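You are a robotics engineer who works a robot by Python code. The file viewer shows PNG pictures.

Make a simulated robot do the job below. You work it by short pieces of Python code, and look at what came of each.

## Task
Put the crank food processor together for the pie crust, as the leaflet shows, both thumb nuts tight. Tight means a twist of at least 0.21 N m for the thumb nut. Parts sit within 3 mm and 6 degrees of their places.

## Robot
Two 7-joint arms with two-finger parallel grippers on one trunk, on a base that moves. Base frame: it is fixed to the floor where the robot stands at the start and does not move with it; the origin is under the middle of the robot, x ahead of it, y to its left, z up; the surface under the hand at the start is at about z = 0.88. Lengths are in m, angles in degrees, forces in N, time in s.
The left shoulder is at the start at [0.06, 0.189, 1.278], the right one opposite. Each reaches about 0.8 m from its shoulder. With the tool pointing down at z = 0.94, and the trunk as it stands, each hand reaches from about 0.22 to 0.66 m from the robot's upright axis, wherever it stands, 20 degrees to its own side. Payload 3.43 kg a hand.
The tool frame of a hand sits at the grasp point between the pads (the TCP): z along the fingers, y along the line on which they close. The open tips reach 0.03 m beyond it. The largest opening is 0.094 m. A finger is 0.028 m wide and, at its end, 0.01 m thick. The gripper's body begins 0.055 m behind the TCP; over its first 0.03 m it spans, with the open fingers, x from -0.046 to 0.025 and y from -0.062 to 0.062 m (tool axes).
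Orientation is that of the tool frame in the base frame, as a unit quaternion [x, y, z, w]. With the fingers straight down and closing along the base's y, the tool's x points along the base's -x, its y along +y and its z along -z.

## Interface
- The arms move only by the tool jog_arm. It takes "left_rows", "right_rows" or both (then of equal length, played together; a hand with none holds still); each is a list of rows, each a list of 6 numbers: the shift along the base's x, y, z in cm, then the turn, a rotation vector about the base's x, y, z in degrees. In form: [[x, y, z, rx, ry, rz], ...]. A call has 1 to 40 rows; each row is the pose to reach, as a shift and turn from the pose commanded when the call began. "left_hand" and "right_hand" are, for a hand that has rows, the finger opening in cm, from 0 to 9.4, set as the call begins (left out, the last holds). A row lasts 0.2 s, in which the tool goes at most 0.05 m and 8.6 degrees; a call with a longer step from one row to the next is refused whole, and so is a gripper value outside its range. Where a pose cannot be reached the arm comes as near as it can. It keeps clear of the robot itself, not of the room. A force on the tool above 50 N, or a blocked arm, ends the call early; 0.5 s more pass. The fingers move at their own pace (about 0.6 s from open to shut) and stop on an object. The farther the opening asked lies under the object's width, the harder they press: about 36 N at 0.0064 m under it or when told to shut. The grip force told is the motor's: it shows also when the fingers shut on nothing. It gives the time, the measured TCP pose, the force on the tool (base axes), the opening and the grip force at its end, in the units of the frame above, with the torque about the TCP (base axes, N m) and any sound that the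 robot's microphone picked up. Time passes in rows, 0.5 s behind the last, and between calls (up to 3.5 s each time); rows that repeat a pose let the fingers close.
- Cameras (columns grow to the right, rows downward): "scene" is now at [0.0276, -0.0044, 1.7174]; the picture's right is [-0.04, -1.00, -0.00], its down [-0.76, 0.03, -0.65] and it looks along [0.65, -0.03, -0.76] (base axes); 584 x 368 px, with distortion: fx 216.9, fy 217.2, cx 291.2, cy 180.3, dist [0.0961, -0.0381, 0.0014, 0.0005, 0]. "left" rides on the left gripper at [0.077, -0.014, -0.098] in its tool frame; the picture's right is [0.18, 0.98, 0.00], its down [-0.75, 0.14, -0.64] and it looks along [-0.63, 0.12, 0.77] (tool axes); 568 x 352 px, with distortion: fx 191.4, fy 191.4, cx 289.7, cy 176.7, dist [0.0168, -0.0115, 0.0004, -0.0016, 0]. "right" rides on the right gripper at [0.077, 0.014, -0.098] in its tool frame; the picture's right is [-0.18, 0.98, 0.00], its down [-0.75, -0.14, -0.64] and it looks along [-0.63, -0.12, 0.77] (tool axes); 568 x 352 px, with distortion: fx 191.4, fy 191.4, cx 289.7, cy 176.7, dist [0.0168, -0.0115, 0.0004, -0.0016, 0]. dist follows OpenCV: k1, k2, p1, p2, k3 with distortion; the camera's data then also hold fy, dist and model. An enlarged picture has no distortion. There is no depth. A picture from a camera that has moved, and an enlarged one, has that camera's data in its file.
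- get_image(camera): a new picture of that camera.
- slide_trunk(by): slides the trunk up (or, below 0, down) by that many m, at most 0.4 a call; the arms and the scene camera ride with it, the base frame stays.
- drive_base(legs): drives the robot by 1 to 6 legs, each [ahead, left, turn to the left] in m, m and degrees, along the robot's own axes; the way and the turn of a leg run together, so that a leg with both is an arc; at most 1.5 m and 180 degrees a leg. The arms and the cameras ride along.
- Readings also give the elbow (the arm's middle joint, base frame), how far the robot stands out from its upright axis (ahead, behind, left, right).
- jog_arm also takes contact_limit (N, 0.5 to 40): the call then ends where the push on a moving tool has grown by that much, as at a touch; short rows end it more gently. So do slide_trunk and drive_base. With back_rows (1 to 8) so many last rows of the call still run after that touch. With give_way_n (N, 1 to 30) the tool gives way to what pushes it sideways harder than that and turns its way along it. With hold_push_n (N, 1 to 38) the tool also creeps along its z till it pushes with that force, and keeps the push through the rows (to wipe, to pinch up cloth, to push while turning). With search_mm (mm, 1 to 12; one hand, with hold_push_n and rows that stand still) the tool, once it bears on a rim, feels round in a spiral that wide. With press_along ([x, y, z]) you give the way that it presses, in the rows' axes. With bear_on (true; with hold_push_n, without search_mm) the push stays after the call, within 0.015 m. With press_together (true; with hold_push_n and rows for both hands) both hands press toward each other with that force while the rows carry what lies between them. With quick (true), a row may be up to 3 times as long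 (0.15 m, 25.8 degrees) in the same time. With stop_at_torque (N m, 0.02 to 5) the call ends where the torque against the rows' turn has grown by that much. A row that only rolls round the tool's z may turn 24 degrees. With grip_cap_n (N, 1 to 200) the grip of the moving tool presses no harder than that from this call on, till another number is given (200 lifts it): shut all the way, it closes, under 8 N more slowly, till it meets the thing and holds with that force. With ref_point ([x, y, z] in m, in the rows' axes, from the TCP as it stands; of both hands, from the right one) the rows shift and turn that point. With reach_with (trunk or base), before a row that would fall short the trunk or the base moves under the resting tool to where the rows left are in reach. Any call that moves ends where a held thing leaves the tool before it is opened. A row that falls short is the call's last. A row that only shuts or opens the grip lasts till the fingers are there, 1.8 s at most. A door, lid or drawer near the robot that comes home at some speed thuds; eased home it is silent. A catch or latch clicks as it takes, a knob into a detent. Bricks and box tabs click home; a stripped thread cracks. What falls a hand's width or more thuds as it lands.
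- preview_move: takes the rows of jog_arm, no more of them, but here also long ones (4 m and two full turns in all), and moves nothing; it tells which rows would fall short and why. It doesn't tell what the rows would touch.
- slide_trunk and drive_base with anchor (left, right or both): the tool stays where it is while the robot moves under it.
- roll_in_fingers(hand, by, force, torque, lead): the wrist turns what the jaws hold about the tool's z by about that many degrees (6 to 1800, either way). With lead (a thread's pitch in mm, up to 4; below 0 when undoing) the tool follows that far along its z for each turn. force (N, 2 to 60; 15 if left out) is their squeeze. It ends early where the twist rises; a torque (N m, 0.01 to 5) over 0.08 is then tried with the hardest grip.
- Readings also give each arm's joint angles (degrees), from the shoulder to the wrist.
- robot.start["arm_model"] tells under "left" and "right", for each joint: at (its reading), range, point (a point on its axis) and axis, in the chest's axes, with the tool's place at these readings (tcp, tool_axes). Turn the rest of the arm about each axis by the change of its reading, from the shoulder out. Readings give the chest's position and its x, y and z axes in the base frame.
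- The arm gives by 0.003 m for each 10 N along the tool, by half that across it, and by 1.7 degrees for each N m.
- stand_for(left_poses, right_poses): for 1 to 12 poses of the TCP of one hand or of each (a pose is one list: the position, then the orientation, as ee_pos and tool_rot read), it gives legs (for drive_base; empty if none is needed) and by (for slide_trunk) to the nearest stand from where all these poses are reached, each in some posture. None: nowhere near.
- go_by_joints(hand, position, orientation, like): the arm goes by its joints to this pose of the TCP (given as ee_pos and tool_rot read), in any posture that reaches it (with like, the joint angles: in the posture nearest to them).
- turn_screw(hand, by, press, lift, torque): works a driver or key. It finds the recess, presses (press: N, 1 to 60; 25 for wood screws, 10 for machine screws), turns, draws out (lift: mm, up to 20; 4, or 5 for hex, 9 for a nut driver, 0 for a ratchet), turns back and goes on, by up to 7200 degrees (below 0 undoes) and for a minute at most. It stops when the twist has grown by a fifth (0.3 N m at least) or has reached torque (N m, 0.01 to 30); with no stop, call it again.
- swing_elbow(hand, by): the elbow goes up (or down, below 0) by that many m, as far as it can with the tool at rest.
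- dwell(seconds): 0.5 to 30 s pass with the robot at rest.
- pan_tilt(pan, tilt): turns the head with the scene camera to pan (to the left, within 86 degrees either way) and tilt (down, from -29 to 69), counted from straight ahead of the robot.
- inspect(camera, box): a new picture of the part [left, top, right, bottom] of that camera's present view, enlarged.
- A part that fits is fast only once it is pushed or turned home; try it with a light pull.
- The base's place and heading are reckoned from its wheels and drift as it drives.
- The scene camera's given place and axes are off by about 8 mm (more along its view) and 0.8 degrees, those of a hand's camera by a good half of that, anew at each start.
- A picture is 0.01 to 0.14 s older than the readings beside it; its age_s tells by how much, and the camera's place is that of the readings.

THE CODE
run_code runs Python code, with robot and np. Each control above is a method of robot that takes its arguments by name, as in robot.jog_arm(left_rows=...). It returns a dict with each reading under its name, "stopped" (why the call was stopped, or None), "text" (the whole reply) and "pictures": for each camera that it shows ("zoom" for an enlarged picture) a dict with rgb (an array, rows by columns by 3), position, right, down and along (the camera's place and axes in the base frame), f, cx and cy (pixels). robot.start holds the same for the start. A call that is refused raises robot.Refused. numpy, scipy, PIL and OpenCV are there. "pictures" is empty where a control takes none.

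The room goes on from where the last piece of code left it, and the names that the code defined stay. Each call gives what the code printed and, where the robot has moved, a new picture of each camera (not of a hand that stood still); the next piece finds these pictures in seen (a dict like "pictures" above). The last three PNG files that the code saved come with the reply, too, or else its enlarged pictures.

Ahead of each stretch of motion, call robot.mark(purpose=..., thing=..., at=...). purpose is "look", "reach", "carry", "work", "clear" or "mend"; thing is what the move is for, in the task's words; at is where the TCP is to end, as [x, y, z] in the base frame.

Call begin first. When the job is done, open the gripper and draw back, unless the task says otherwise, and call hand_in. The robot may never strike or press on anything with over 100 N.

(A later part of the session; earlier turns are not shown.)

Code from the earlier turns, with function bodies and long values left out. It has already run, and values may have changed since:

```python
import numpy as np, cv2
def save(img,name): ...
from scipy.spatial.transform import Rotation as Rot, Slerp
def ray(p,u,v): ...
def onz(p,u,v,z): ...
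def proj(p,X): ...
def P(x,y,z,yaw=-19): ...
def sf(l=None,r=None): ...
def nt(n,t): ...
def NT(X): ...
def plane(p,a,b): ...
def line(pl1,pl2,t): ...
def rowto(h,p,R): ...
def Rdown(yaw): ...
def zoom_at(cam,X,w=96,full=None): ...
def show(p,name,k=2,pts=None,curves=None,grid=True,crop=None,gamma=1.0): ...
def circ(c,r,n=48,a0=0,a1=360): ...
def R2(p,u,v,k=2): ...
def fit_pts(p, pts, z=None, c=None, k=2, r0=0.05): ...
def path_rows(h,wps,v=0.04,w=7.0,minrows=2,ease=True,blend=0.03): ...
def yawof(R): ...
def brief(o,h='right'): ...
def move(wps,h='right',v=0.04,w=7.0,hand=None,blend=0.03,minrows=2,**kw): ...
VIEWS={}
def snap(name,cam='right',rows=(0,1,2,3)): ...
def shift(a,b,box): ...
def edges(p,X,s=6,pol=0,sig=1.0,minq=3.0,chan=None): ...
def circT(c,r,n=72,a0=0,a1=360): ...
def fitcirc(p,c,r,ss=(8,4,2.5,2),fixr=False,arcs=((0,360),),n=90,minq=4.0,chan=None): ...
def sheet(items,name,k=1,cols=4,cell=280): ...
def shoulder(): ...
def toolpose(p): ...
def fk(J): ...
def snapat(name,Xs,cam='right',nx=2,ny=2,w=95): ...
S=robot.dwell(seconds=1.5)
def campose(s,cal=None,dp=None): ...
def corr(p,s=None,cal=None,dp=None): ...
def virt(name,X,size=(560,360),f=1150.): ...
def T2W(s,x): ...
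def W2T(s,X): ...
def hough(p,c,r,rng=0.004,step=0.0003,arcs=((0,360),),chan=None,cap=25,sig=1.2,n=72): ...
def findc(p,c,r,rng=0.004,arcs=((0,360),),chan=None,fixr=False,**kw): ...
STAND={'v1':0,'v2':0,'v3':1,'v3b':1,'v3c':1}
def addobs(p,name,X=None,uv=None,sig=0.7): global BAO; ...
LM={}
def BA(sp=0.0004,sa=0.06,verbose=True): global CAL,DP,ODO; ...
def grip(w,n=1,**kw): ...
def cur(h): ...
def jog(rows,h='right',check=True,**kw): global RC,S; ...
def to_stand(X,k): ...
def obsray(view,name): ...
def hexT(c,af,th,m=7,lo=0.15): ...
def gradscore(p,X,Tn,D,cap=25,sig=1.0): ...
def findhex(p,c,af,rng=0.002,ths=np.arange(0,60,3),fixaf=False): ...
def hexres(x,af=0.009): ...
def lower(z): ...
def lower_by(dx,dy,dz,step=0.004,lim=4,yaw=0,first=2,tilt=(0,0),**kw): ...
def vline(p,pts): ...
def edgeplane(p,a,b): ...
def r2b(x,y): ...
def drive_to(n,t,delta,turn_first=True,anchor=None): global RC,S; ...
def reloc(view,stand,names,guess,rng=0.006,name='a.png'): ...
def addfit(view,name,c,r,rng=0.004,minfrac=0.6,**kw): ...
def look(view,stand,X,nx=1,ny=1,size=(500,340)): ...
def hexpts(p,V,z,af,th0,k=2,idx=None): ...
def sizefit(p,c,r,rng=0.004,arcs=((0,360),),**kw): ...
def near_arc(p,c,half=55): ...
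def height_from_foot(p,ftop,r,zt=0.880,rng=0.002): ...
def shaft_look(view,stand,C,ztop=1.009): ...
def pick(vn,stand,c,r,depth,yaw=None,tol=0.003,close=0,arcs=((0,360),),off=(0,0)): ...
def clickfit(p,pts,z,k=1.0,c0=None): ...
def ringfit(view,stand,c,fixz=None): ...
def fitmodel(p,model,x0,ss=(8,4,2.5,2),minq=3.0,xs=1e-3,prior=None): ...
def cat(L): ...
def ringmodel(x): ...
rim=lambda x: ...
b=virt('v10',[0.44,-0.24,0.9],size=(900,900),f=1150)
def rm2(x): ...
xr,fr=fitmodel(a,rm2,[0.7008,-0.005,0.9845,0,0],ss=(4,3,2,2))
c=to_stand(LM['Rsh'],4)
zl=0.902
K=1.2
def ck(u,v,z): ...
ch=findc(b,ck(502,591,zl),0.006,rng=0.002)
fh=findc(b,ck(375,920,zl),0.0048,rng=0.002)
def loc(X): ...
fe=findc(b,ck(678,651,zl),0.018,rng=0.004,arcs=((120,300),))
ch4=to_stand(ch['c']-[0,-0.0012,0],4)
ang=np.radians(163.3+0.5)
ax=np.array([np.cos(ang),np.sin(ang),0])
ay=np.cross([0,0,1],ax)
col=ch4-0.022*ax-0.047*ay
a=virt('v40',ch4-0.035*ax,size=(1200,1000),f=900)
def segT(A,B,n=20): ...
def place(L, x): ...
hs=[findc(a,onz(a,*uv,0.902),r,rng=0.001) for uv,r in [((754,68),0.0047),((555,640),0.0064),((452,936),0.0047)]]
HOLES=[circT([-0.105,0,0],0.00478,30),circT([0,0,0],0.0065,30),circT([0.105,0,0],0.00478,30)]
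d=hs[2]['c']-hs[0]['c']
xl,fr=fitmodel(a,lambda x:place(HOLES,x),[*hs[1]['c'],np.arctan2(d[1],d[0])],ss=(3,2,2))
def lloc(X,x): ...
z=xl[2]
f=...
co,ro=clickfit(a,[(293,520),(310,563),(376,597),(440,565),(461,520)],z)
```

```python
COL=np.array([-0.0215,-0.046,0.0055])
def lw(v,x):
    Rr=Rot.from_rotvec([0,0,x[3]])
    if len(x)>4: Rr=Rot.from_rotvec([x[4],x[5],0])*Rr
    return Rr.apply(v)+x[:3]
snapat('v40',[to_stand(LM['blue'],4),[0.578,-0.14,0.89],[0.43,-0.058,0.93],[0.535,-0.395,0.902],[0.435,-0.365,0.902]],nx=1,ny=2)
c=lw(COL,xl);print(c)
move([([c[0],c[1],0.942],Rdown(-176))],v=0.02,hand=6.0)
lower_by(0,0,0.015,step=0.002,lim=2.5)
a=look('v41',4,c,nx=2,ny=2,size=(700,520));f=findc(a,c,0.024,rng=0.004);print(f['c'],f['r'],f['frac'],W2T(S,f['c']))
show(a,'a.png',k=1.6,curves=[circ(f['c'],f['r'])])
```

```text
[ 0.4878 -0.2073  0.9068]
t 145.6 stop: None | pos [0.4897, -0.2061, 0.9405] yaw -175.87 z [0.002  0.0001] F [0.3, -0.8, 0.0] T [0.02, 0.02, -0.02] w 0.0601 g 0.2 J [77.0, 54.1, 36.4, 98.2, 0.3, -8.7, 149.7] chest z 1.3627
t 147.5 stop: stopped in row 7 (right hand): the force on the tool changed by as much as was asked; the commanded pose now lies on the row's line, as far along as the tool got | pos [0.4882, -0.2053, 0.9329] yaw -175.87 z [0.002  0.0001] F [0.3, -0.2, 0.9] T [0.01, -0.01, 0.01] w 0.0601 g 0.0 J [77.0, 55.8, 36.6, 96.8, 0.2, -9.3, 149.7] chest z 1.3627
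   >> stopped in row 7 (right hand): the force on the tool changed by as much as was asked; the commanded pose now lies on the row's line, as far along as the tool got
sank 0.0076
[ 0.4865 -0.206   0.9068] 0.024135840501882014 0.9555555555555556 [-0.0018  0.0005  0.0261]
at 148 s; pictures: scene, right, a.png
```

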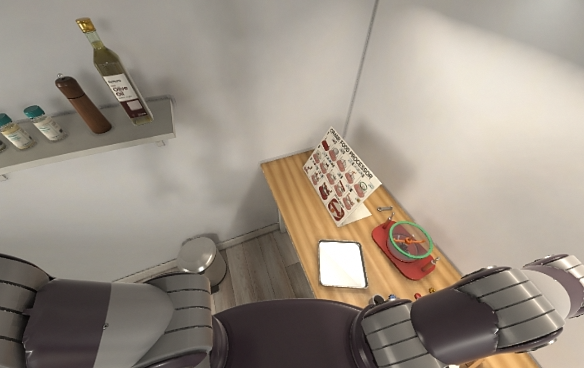

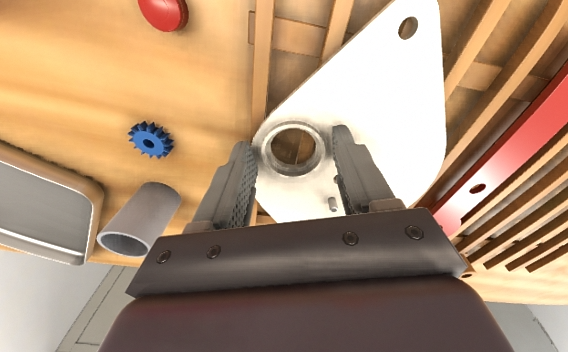

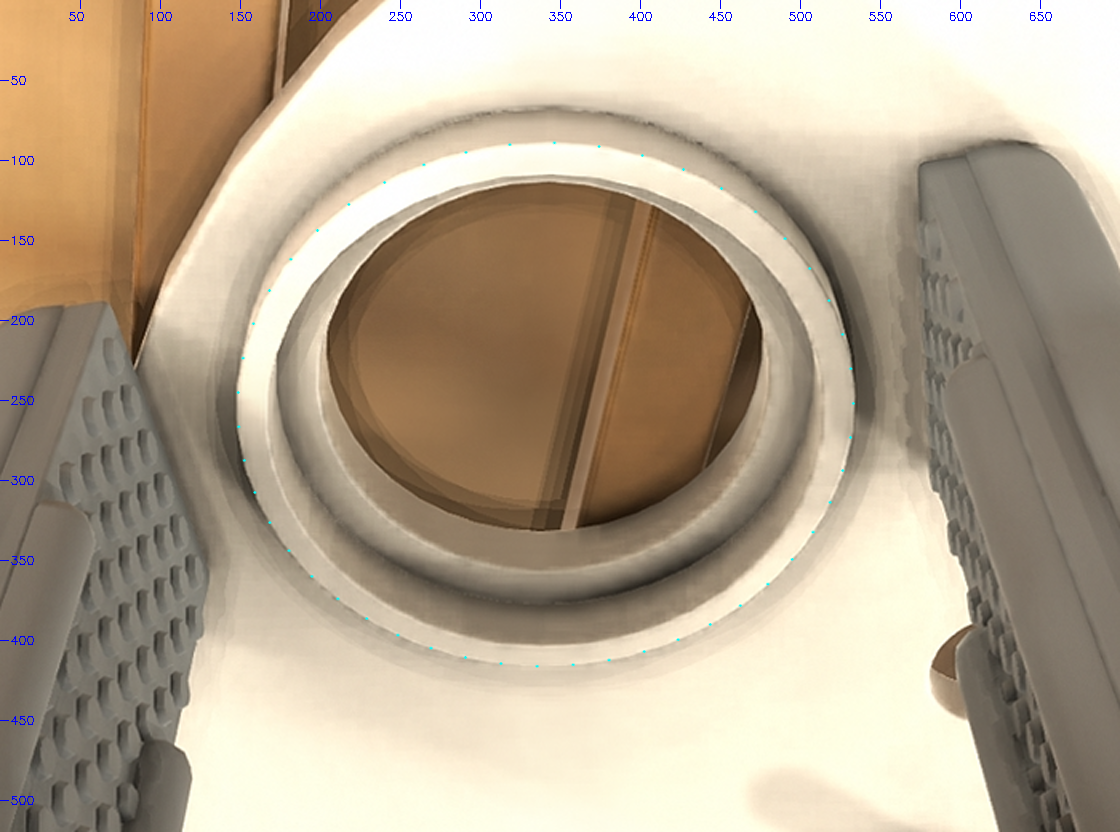

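```python
jog([[0,0,0.03,0,0,0]]*3,check=False,right_hand=0)
if 0.044<S['right_width']<0.049:
    p0=np.array(S['right_ee_pos'])
    robot.mark(purpose='carry',thing='lid',at=[0.661,0.027,1.022])
    move([(p0+[0,0,0.05],None)],v=0.015)
    LIDE=[circT([-0.105,0,0],0.00478,30),circT(COL,0.024,40),segT([-0.1091,-0.0155,0],[-0.052,-0.0607,0]),segT([-0.1121,0.0134,0],[-0.051,0.0628,0])]
    xg=xl.copy();xg[:3]+=np.array(S['right_ee_pos'])-p0+[-0.0012,0.0012,0]
    snapat('v42',[lw(v,xg) for v in ([-0.105,0,0],COL,[-0.08,-0.035,0],[-0.08,0.035,0],[-0.04,0.07,0],[0.027,0,0.01])],nx=1,ny=2);STAND['v42']=4
    a=virt('v42',lw([-0.06,0,0],xg),size=(1200,1000),f=900);show(a,'a.png',k=1,curves=[place(LIDE,xg)[0]])
```

```text
t 148.4 stop: None | pos [0.4896, -0.2061, 0.9322] yaw -175.76 z [0.0019 0.0021] F [-0.2, 0.4, -1.1] T [-0.03, -0.05, 0.0] w 0.0471 g 36.2 J [77.0, 55.8, 36.5, 96.7, -0.2, -9.0, 150.1] chest z 1.3627
t 150.1 stop: None | pos [0.4896, -0.2071, 0.9817] yaw -175.87 z [-0.0001  0.002 ] F [0.2, 0.4, -0.4] T [0.04, -0.04, -0.01] w 0.0471 g 36.0 J [77.1, 46.0, 36.0, 104.4, -1.2, -6.4, 151.0] chest z 1.3627
at 150 s; pictures: scene, right, a.png
```

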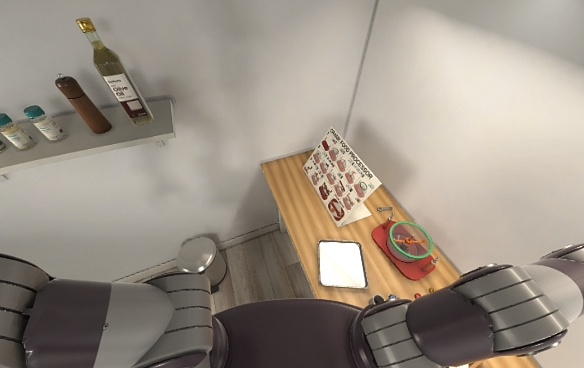

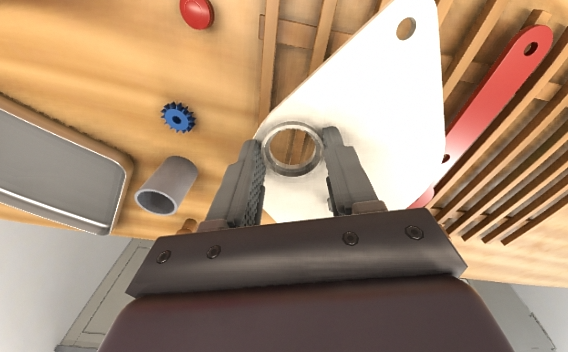

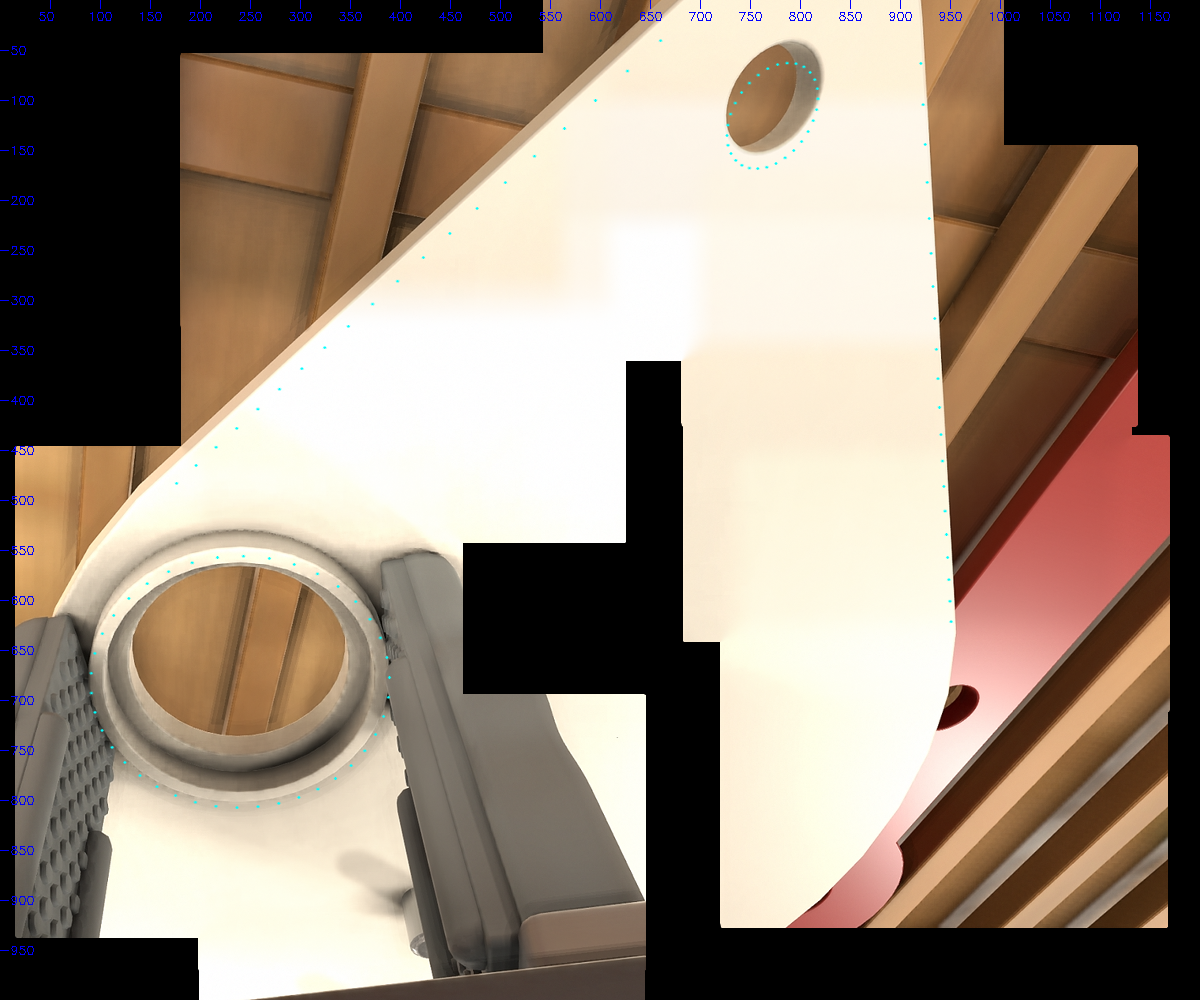

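```python
a40=virt('v40',ch4-0.035*ax,size=(1200,1000),f=900)
def refine_seg(p,x,A,B,z=0):
    A=np.array([*A,z]);B=np.array([*B,z]);nv=np.cross([0,0,1],(B-A)/np.linalg.norm(B-A))
    y,fr=fitmodel(p,lambda y:place([segT(A+y[0]*nv,B+y[1]*nv,30)],x),[0,0],ss=(2.5,2));print(y*1000,fr);return segT(A+y[0]*nv,B+y[1]*nv,30)
E1=refine_seg(a40,xl,[-0.1091,-0.0155],[-0.052,-0.0607]);E2=refine_seg(a40,xl,[-0.1121,0.0134],[-0.053,0.0612])
y,fr=fitmodel(a40,lambda y:place([circT([0,0,0],y[0],30,75,125)],xl),[0.081],ss=(3,2));print(y,fr);RL=y[0]
y,fr=fitmodel(a40,lambda y:place([circT([y[0],y[1],0.0055],y[2],60)],xl),[-0.0216,-0.046,0.024],ss=(2,2));print(y,fr);COL=np.array([y[0],y[1],0.0055]);RCOL=y[2]
y,fr=fitmodel(a40,lambda y:place([circT([y[0],y[1],0],y[2],40)],xl),[-0.105,0,0.0048],ss=(2,2));print(y,fr)
LIDE=[circT([y[0],y[1],0],y[2],40),circT(COL,RCOL,50),E1,E2,circT([0,0,0],RL,20,85,125)]
c_=findc(a,lw(COL,xg),RCOL,rng=0.003)['c'];xg[:3]+=c_-lw(COL,xg)
xh,fr=fitmodel(a,lambda x:place(LIDE,x),[*xg,0,0],ss=(8,5,3,2,2),minq=2);print(xh[:3],np.degrees(xh[3:]),fr)
show(a,'a.png',k=1,curves=[place(LIDE,xh)[0]])
Rt=Rot.from_quat(S['right_tool_rot']);LIDP=W2T(S,xh[:3]);LIDR=Rt.inv()*Rot.from_rotvec([xh[4],xh[5],0])*Rot.from_rotvec([0,0,xh[3]]);print(LIDP,W2T(S,lw(COL,xh)),LIDR.apply([0,0,1]))
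def undist(name,k=3):
    V=VIEWS[name];f=V['full'];K=np.array([[f['f'],0,f['cx']],[0,f['fy'],f['cy']],[0,0,1]]);K2=K.copy();K2[:2]*=k
    mx,my=cv2.initUndistortRectifyMap(K,np.array(f['dist']),None,K2,(568*k,352*k),cv2.CV_32FC1)
    q=corr({},V['S']);q.update(f=K2[0,0],cx=K2[0,2],cy=K2[1,2],rgb=cv2.remap(f['rgb'],mx,my,cv2.INTER_CUBIC),view=name);return q
items=[]
for v in ('v27','v28','v17','v16','v9'):
    q=undist(v);cs=[]
    for nm in ('Lsh','Rsh'):
        f=findc(q,to_stand(LM[nm],STAND[v]),0.0079,rng=0.004,fixr=True);cs.append(f['c']);items.append((q,[circ(f['c'],0.0079,24)],v+nm,f['c']))
    d=cs[1]-cs[0];print(v,cs[0],cs[1],round(np.degrees(np.arctan2(d[1],d[0])),2),round(np.linalg.norm(d),4))
sheet(items,'b.png',cols=5,cell=200)
```

```text
[-0.3291 -0.9594] 1.0
[0.0886 0.0352] 1.0
[0.0809] 0.9333333333333333
[-0.0216 -0.0461  0.024 ] 0.9833333333333333
[-0.1051 -0.      0.0049] 1.0
[ 0.4546 -0.2455  0.9507] [164.0241   0.2143  -0.1354] 0.9470588235294117
[-0.0377  0.0358  0.031 ] [-0.0016 -0.0001  0.0253] [-0.0026  0.0016 -1.    ]
v27 [0.7243 0.0991 0.9851] [ 0.6778 -0.1057  0.9854] -102.78 0.21
v28 [0.7245 0.0976 0.9851] [ 0.6787 -0.1049  0.9854] -102.74 0.2076
v17 [0.7203 0.0846 0.9851] [ 0.6734 -0.1194  0.9854] -102.96 0.2093
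v16 [0.7233 0.0903 0.9851] [ 0.6761 -0.1139  0.9854] -103.02 0.2096
v9 [0.7218 0.0903 0.9851] [ 0.6744 -0.1126  0.9854] -103.14 0.2083
at 150 s; pictures: a.png, b.png
```

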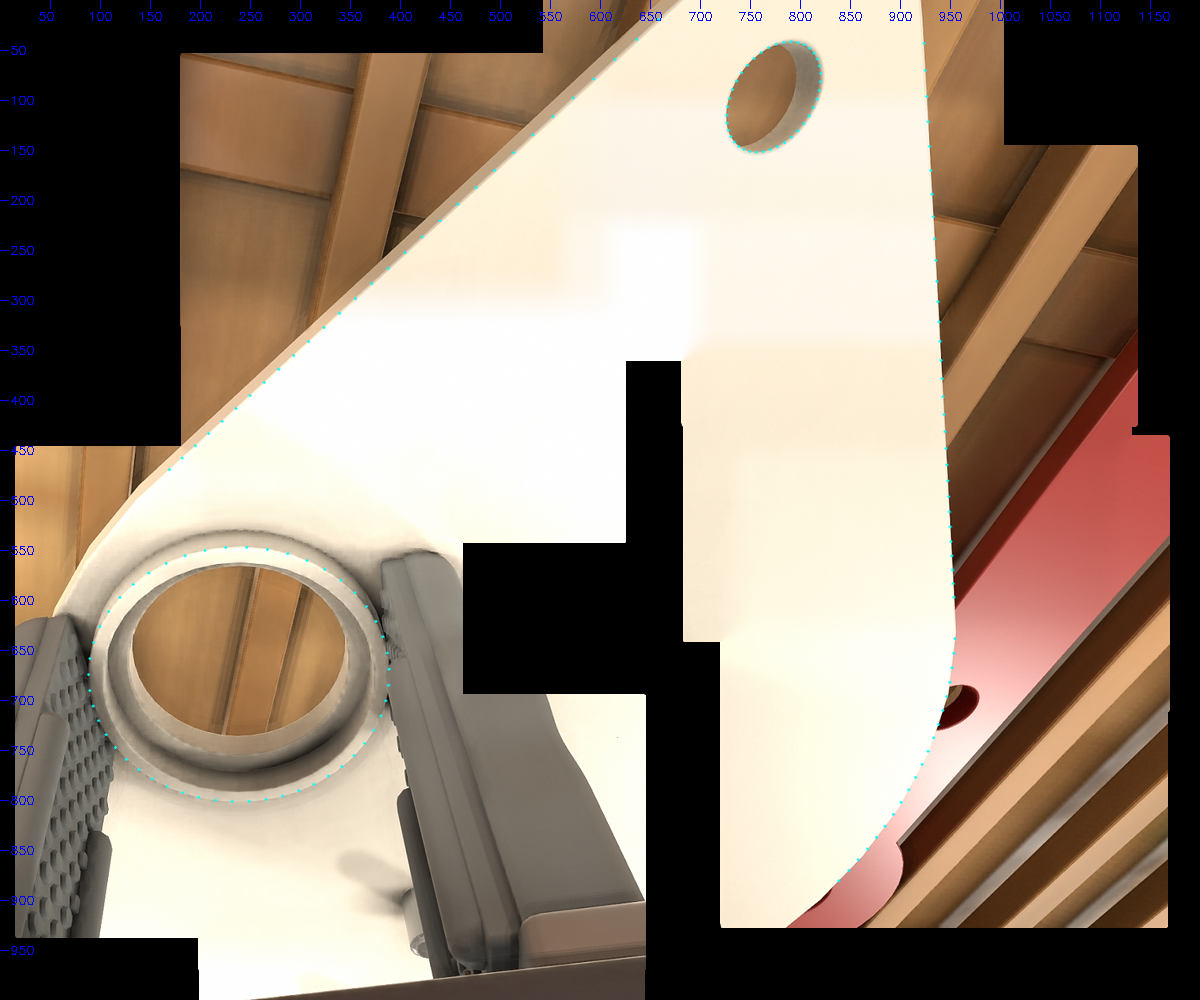

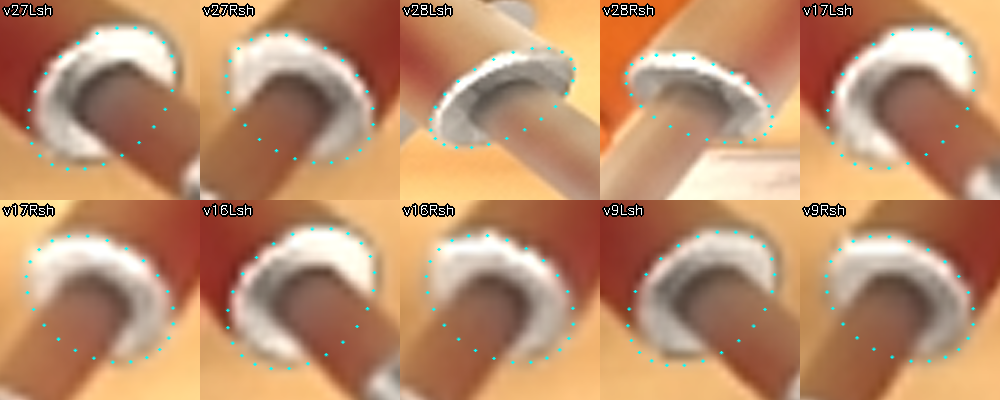

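```python
TH=-102.76;CC=np.array([0.7013,-0.0035,1.039])
Rg=Rot.from_euler('z',TH,degrees=True)*LIDR.inv();tgt=CC-Rg.apply(LIDP);print(yawof(Rg),tgt)
robot.mark(purpose='carry',thing='lid',at=[tgt[0],tgt[1],1.022])
move([([0.495,-0.19,1.07],Rdown(-160)),([0.60,-0.03,1.09],Rdown(-100)),(tgt+[-0.003,-0.002,0.016],Rg),(tgt,Rg)],blend=0.025,v=0.035,w=6.5)
def lidpose():
    Rt=Rot.from_quat(S['right_tool_rot']);Rl=Rt*LIDR;xx=Rl.apply([1,0,0]);th=np.arctan2(xx[1],xx[0]);tl=(Rl*Rot.from_rotvec([0,0,-th])).as_rotvec()
    return np.r_[T2W(S,LIDP),th,tl[:2]]
xg=lidpose()
snapat('v43',[lw(v,xg) for v in ([-0.105,0,0],COL,[-0.08,-0.035,0],[-0.08,0.035,0],[-0.04,0.07,0])],nx=1,ny=2);STAND['v43']=4
a=virt('v43',lw([-0.06,0,0],xg),size=(1200,1000),f=900)
xh,fr=fitmodel(a,lambda x:place(LIDE,x),xg,ss=(5,3,2,2),minq=2);print(xg[:3],np.degrees(xg[3:]));print(xh[:3],np.degrees(xh[3:]),fr)
b=virt('v43',lw([-0.105,0,0],xh),size=(280,280));show(b,'a.png',k=3.5,curves=[place(LIDE[:1],xh)[0]])
```

```text
-82.65670830500035 [0.6609 0.0294 1.0698]
t 154.5 stop: None | pos [0.6601, 0.0297, 1.0694] yaw -82.78 z [ 0.0005 -0.0085] F [-0.2, 0.3, -1.5] T [0.06, 0.01, -0.02] w 0.0471 g 35.7 J [36.0, 48.1, 19.0, 84.6, -0.8, 28.3, 98.5] chest z 1.3617
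[ 0.7004 -0.0034  1.0387] [-102.8854   -0.3514    0.0765]
[ 0.7003 -0.0035  1.0384] [-102.8546    0.0866   -0.1089] 0.9647058823529412
at 155 s; pictures: scene, right, a.png
```

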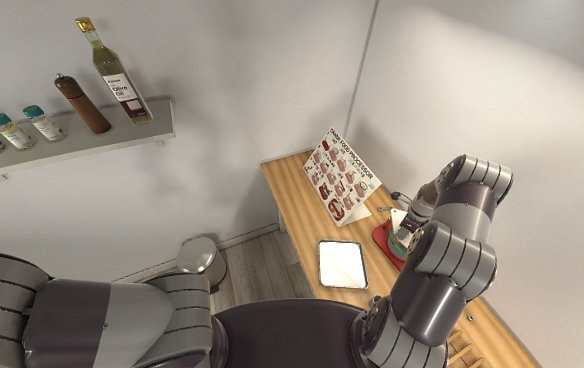

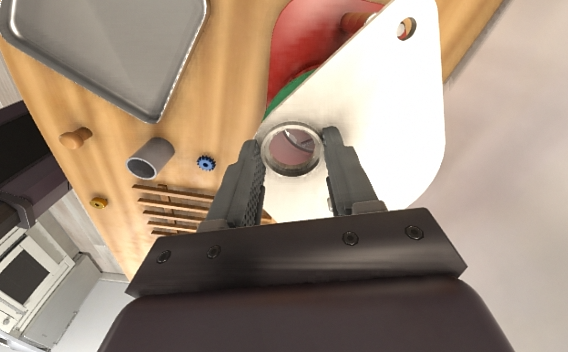

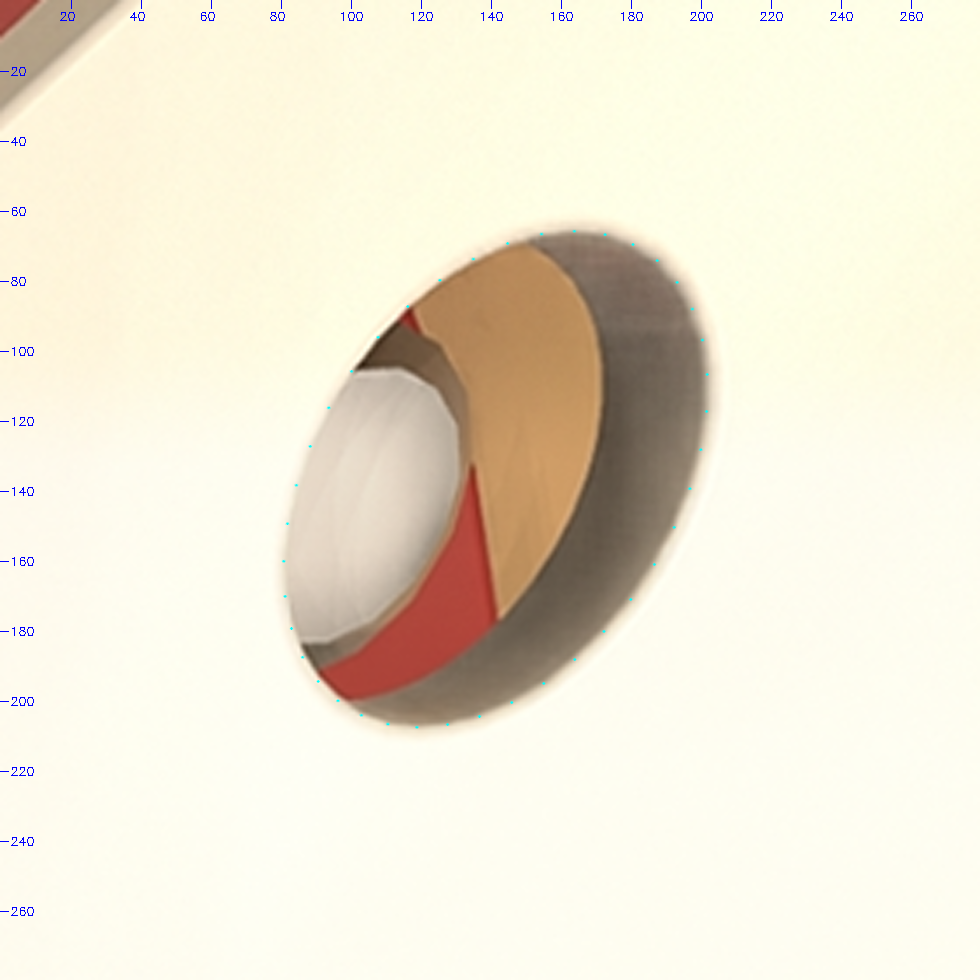

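```python
hole=lw([-0.1051,0,-0.005],xh);print('hole bottom',hole)
pts=[(357,371),(398,368),(437,388),(457,425),(457,500),(430,570),(380,620),(330,641),(303,642)]
for z in (1.024,1.025,1.026):
    c,r=clickfit(b,pts,z,3.5);print(z,c,r,c-hole)
# stud tip height and flat radius from the earlier close views
for v,nm in (('v9','Lsh'),('v9','Rsh')):
    c0=to_stand(LM[nm],2);p=virt(v,c0+[0,0,0.02],size=(500,500));fs=findc(p,c0,0.0079,rng=0.003);ft=findc(p,fs['c']+[0,0,0.04],0.003,rng=0.003)
    o,d=ray(p,*proj(p,ft['c'])[0]);s_=((fs['c']-o)[:2]@d[:2])/(d[:2]@d[:2]);print(nm,'tip above shoulder',(o+s_*d-fs['c']),ft['r'],ft['frac'])
snapat('v43',[[0.64,0.05,0.897],[0.655,0.11,0.897],[0.62,-0.03,0.897],[0.71,0.09,0.9],[0.496,-0.087,0.89]],nx=1,ny=2)
c=virt('v43',[0.67,0.06,0.897],size=(1000,900),f=1000);show(c,'a.png',k=1.1,curves=[circ([0.7245,0.0988,0.897],0.008),circ([0.7245,0.0988,0.9851],0.008)])
```

```text
hole bottom [0.7237 0.099  1.0336]
1.024 [0.7267 0.0976 1.024 ] 0.003065668717904301 [ 0.003  -0.0014 -0.0096]
1.025 [0.7262 0.0977 1.025 ] 0.003043964078972935 [ 0.0025 -0.0013 -0.0086]
1.026 [0.7258 0.0978 1.026 ] 0.003022259439961968 [ 0.0021 -0.0012 -0.0076]
Lsh tip above shoulder [ 0.0001 -0.0001  0.0429] 0.0029915504161468387 1.0
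Rsh tip above shoulder [0.0001 0.     0.0427] 0.0030011151816897673 0.9888888888888889
at 155 s; pictures: a.png
```

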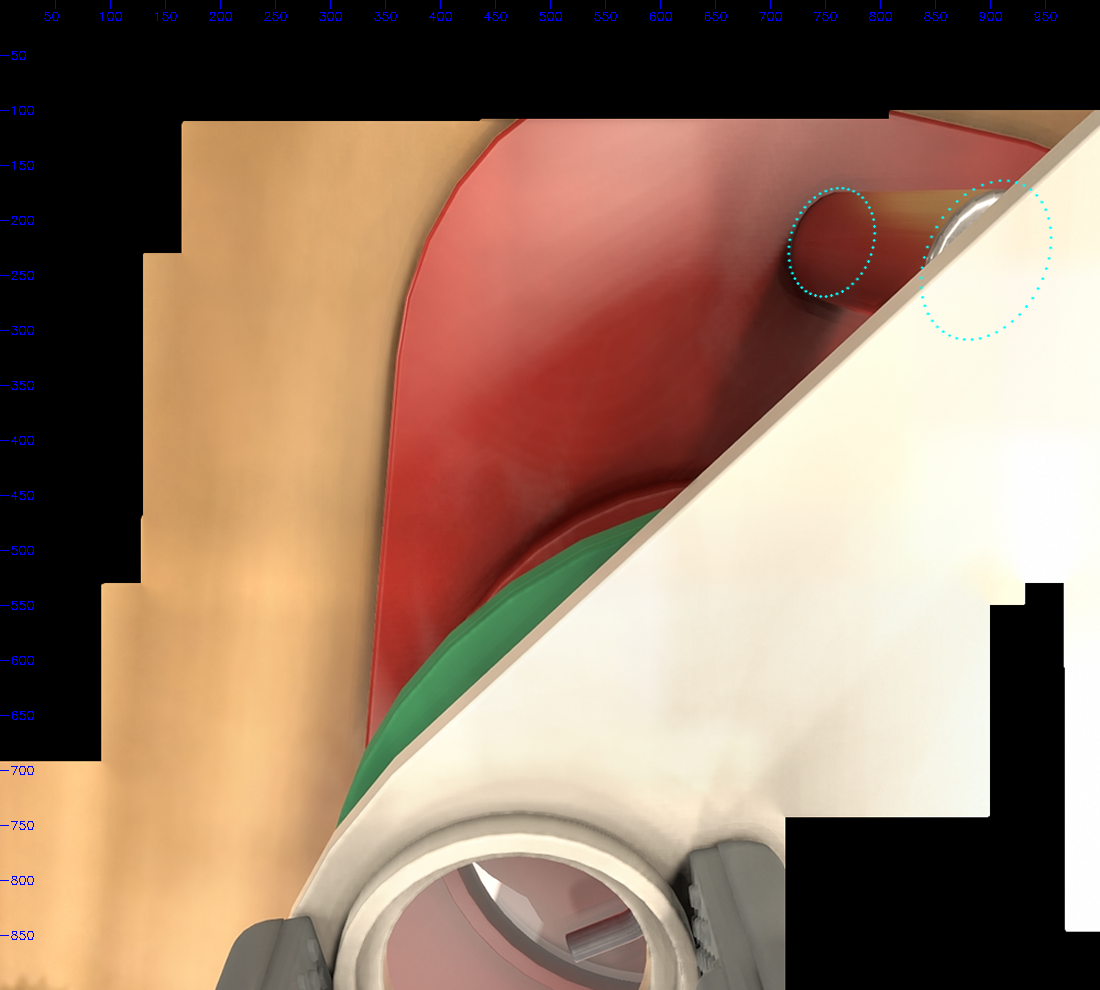

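```python
A=onz(c,397/1.1,380/1.1,0.897);B=onz(c,368/1.1,730/1.1,0.897);nv=np.cross([0,0,1],(B-A)/np.linalg.norm(B-A))
y,fr=fitmodel(c,lambda y:segT(A+y[0]*nv,B+y[1]*nv,40),[0,0],ss=(3,2,2));d=B+y[1]*nv-A-y[0]*nv;print('plate edge',np.degrees(np.arctan2(d[1],d[0])),fr,np.linalg.norm(d))
tip,r=clickfit(b,pts,1.028,3.5);print(tip,r,tip-hole)
```

```text
plate edge -102.47925493205143 1.0 0.07184498937101153
[0.7249 0.0979 1.028 ] 0.0029788501620110672 [ 0.0012 -0.0011 -0.0056]
at 155 s; pictures: none, as the robot has not moved
```

```python
dx,dy,yw=0.14,-0.125,0.2
zs=[0.0,0.15,0.35,0.55,0.75,1.0,1.3,1.7,2.1,2.5,2.9,3.3,3.7,4.1,4.45,4.7,4.95,5.2]
z0=S['right_ee_pos'][2];jog([[dx,dy,-z,0,0,yw] for z in zs],contact_limit=4);print('sank',z0-S['right_ee_pos'][2])
xg=lidpose();snapat('v44',[lw(v,xg) for v in ([-0.105,0,0],COL,[-0.08,-0.035,0],[-0.08,0.035,0],[-0.04,0.07,0])],nx=1,ny=2);STAND['v44']=4
a=virt('v44',lw([-0.06,0,0],xg),size=(1200,1000),f=850);show(a,'a.png',k=1,curves=[place(LIDE,xg)[0]])
```

```text
t 158.7 stop: stopped in row 18 (right hand): the force on the tool changed by as much as was asked; the commanded pose now lies on the row's line, as far along as the tool got | pos [0.6622, 0.0272, 1.023] yaw -82.46 z [ 0.0043 -0.0011] F [-1.4, 0.7, -0.8] T [0.1, 0.02, 0.08] w 0.0471 g 35.5 J [36.3, 55.1, 20.2, 80.0, -0.4, 24.6, 97.6] chest z 1.3616
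   >> stopped in row 18 (right hand): the force on the tool changed by as much as was asked; the commanded pose now lies on the row's line, as far along as the tool got
sank 0.0464
at 159 s; pictures: scene, right, a.png
```

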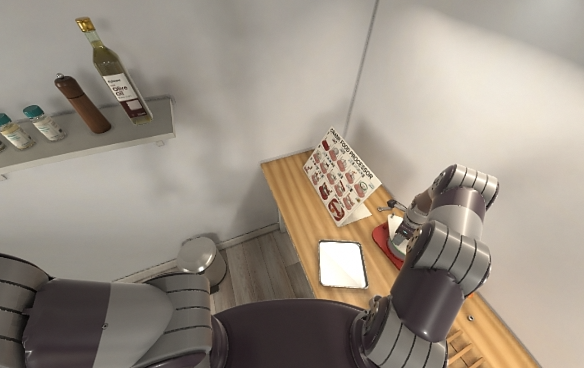

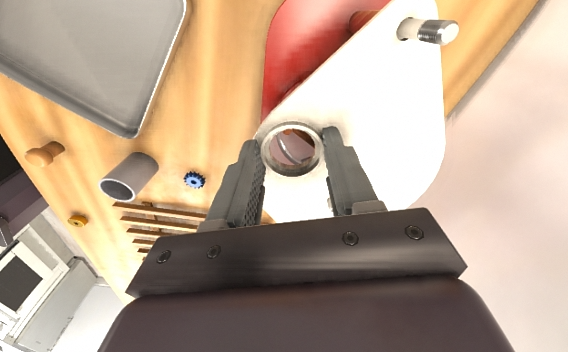

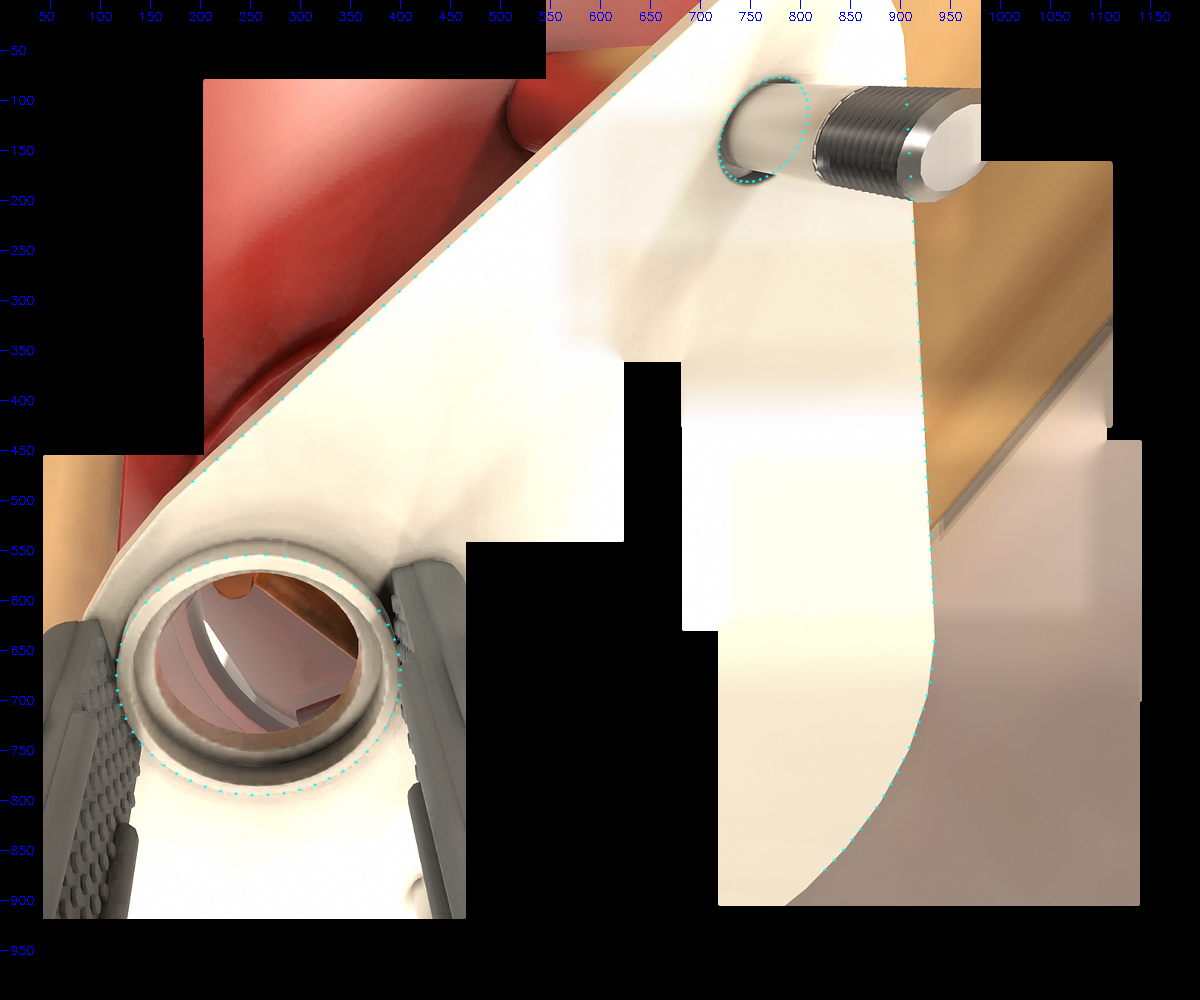

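```python
p0=np.array(S['right_ee_pos'])
robot.mark(purpose='clear',thing='lid',at=list(p0+[0,0,0.055]))
jog([[0]*6]+path_rows('right',[(p0+[0,0,0.055],None)],v=0.03),right_hand=5.8)
LM['yellow']=np.array([0.6337,-0.1765,0.8905]);c=to_stand(LM['yellow'],4);print(c)
robot.mark(purpose='reach',thing='yellow gear',at=[c[0],c[1],0.9145])
move([([0.64,-0.03,1.08],Rdown(-15))],hand=4.4,w=8.3)
snapat('v45',[[0.7245,0.098,0.995],[0.678,-0.106,0.995],[0.7013,-0.0035,1.0],[0.692,-0.05,0.995]],nx=1,ny=2);STAND['v45']=4
a=virt('v45',[0.7013,-0.0035,0.995],size=(1300,500),f=1000);show(a,'a.png',k=1)
p=zoom_at('scene',[0.70,0.0,0.97],w=60);show(p,'b.png')
```

```text
t 160.3 stop: None | pos [0.6625, 0.0287, 1.0763] yaw -82.46 z [ 0.0015 -0.0013] F [0.6, -0.3, 0.1] T [0.0, 0.0, -0.03] w 0.0581 g 0.1 J [36.3, 46.9, 19.2, 84.7, -0.3, 29.0, 97.5] chest z 1.3617
[ 0.6375 -0.1717  0.8905]
t 162.8 stop: None | pos [0.6388, -0.0308, 1.0811] yaw -14.48 z [0.0003 0.002 ] F [0.1, -0.3, -0.9] T [-0.01, -0.03, 0.02] w 0.0441 g 0.1 J [43.7, 41.0, 23.1, 91.8, 0.2, 24.0, 21.9] chest z 1.3617
at 163 s; pictures: scene, right, a.png, b.png
```

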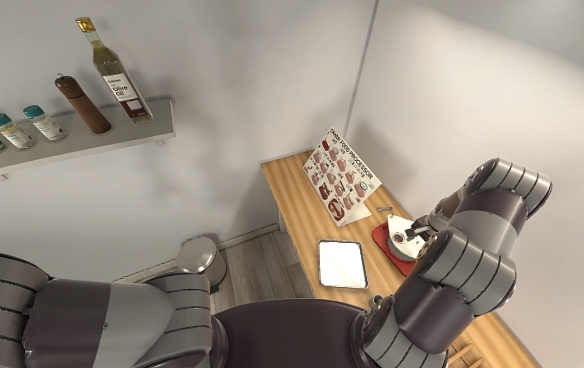

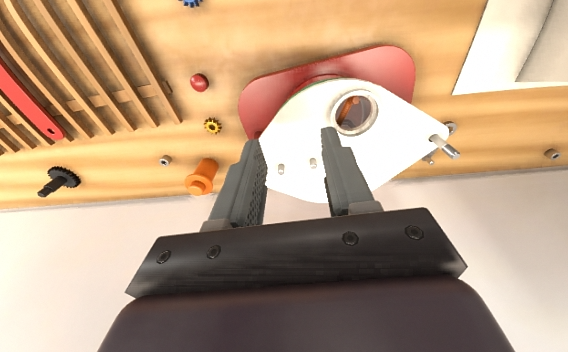

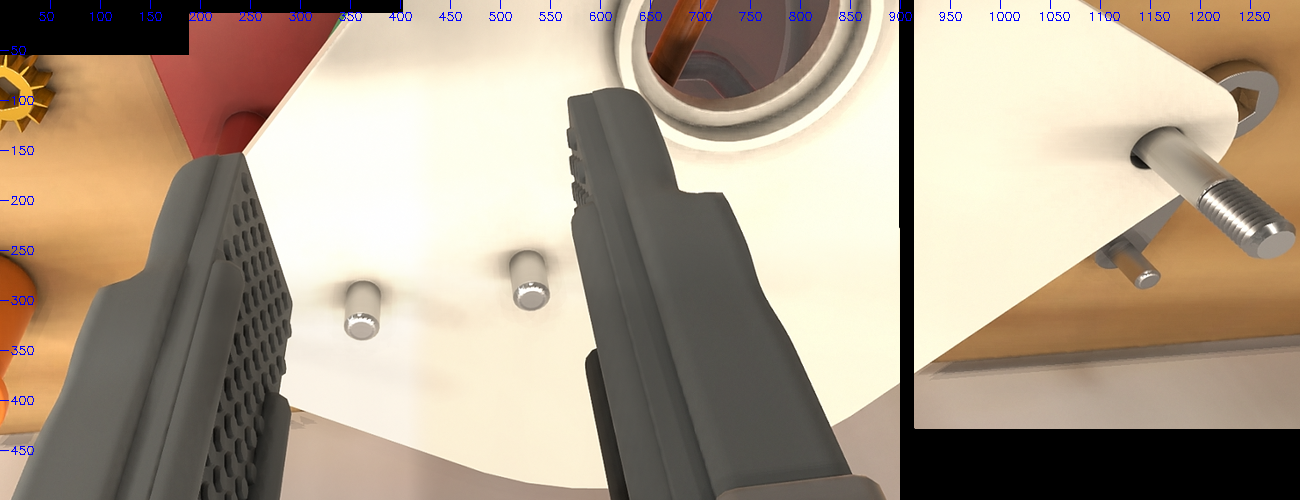

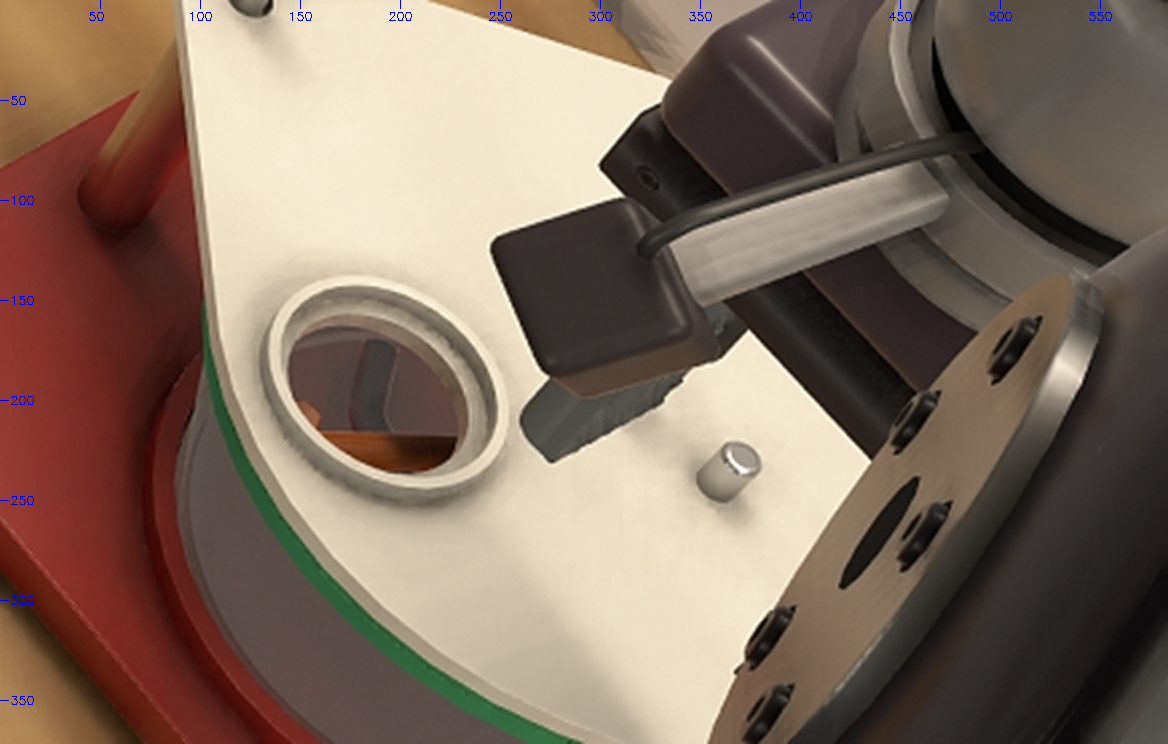

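```python
def rect(p,c,half=0.02,px=400):
    """top view of the plane z=c[2]; x right, y up"""
    g=(np.arange(px)-px/2+0.5)*2*half/px;Xg,Yg=np.meshgrid(c[0]+g,c[1]-g)
    uv=proj(p,np.stack([Xg.ravel(),Yg.ravel(),np.full(px*px,c[2])],1)).astype(np.float32).reshape(px,px,2)
    return cv2.remap(p['rgb'],uv[...,0],uv[...,1],cv2.INTER_CUBIC)
def draw_rays(im,half,angs,r0,r1,col=(0,255,255),c=(0,0)):
    px=im.shape[0];s=px/2/half
    for a in np.radians(angs):
        P_=[(int(8*(px/2-0.5+s*(c[0]+r*np.cos(a)))),int(8*(px/2-0.5-s*(c[1]+r*np.sin(a))))) for r in (r0,r1)];cv2.line(im,P_[0],P_[1],col,1,cv2.LINE_AA,3)
    return im
move([([0.615,-0.15,1.07],Rdown(35)),([c[0]-0.004,c[1]-0.006,1.02],Rdown(58)),([c[0],c[1],0.962],Rdown(60))],blend=0.03,w=8.3)
a=look('v46',4,c);fh=findhex(a,c,0.010,rng=0.004);print(fh['c'],fh['af'],fh['th'],fh['frac'],W2T(S,fh['c']))
im1=draw_rays(rect(a,fh['c']),0.02,fh['th']+30*np.arange(12),0.0145,0.018)
cb=to_stand(LM['blue'],4);pb=virt('v40',cb,size=(500,400));fb=findc(pb,cb,0.0043,rng=0.004);print(fb['c'],fb['r'])
im2=rect(pb,fb['c'])
pk=virt('v23',[0.59,-0.5,0.895],size=(500,500));im3=rect(pk,np.array([0.592,-0.5,0.8905]),half=0.04)
save(np.hstack([im1,im2,im3]),'a.png');show(a,'b.png');show(pk,'c.png',gamma=0.6)
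```

```text
t 166.4 stop: None | pos [0.6382, -0.1702, 0.9609] yaw 59.59 z [-0.0055  0.0015] F [0.5, 0.3, -0.3] T [0.0, -0.01, 0.01] w 0.0441 g 0.0 J [63.3, 60.5, 25.5, 77.2, 0.0, 16.8, -71.8] chest z 1.3613
[ 0.6373 -0.171   0.8905] 0.010283097528534228 14.990886512485691 0.8333333333333334 [ 0.001  -0.      0.0704]
[ 0.5002 -0.0895  0.8903] 0.0042195383394752215
at 166 s; pictures: scene, right, a.png, b.png, c.png
```

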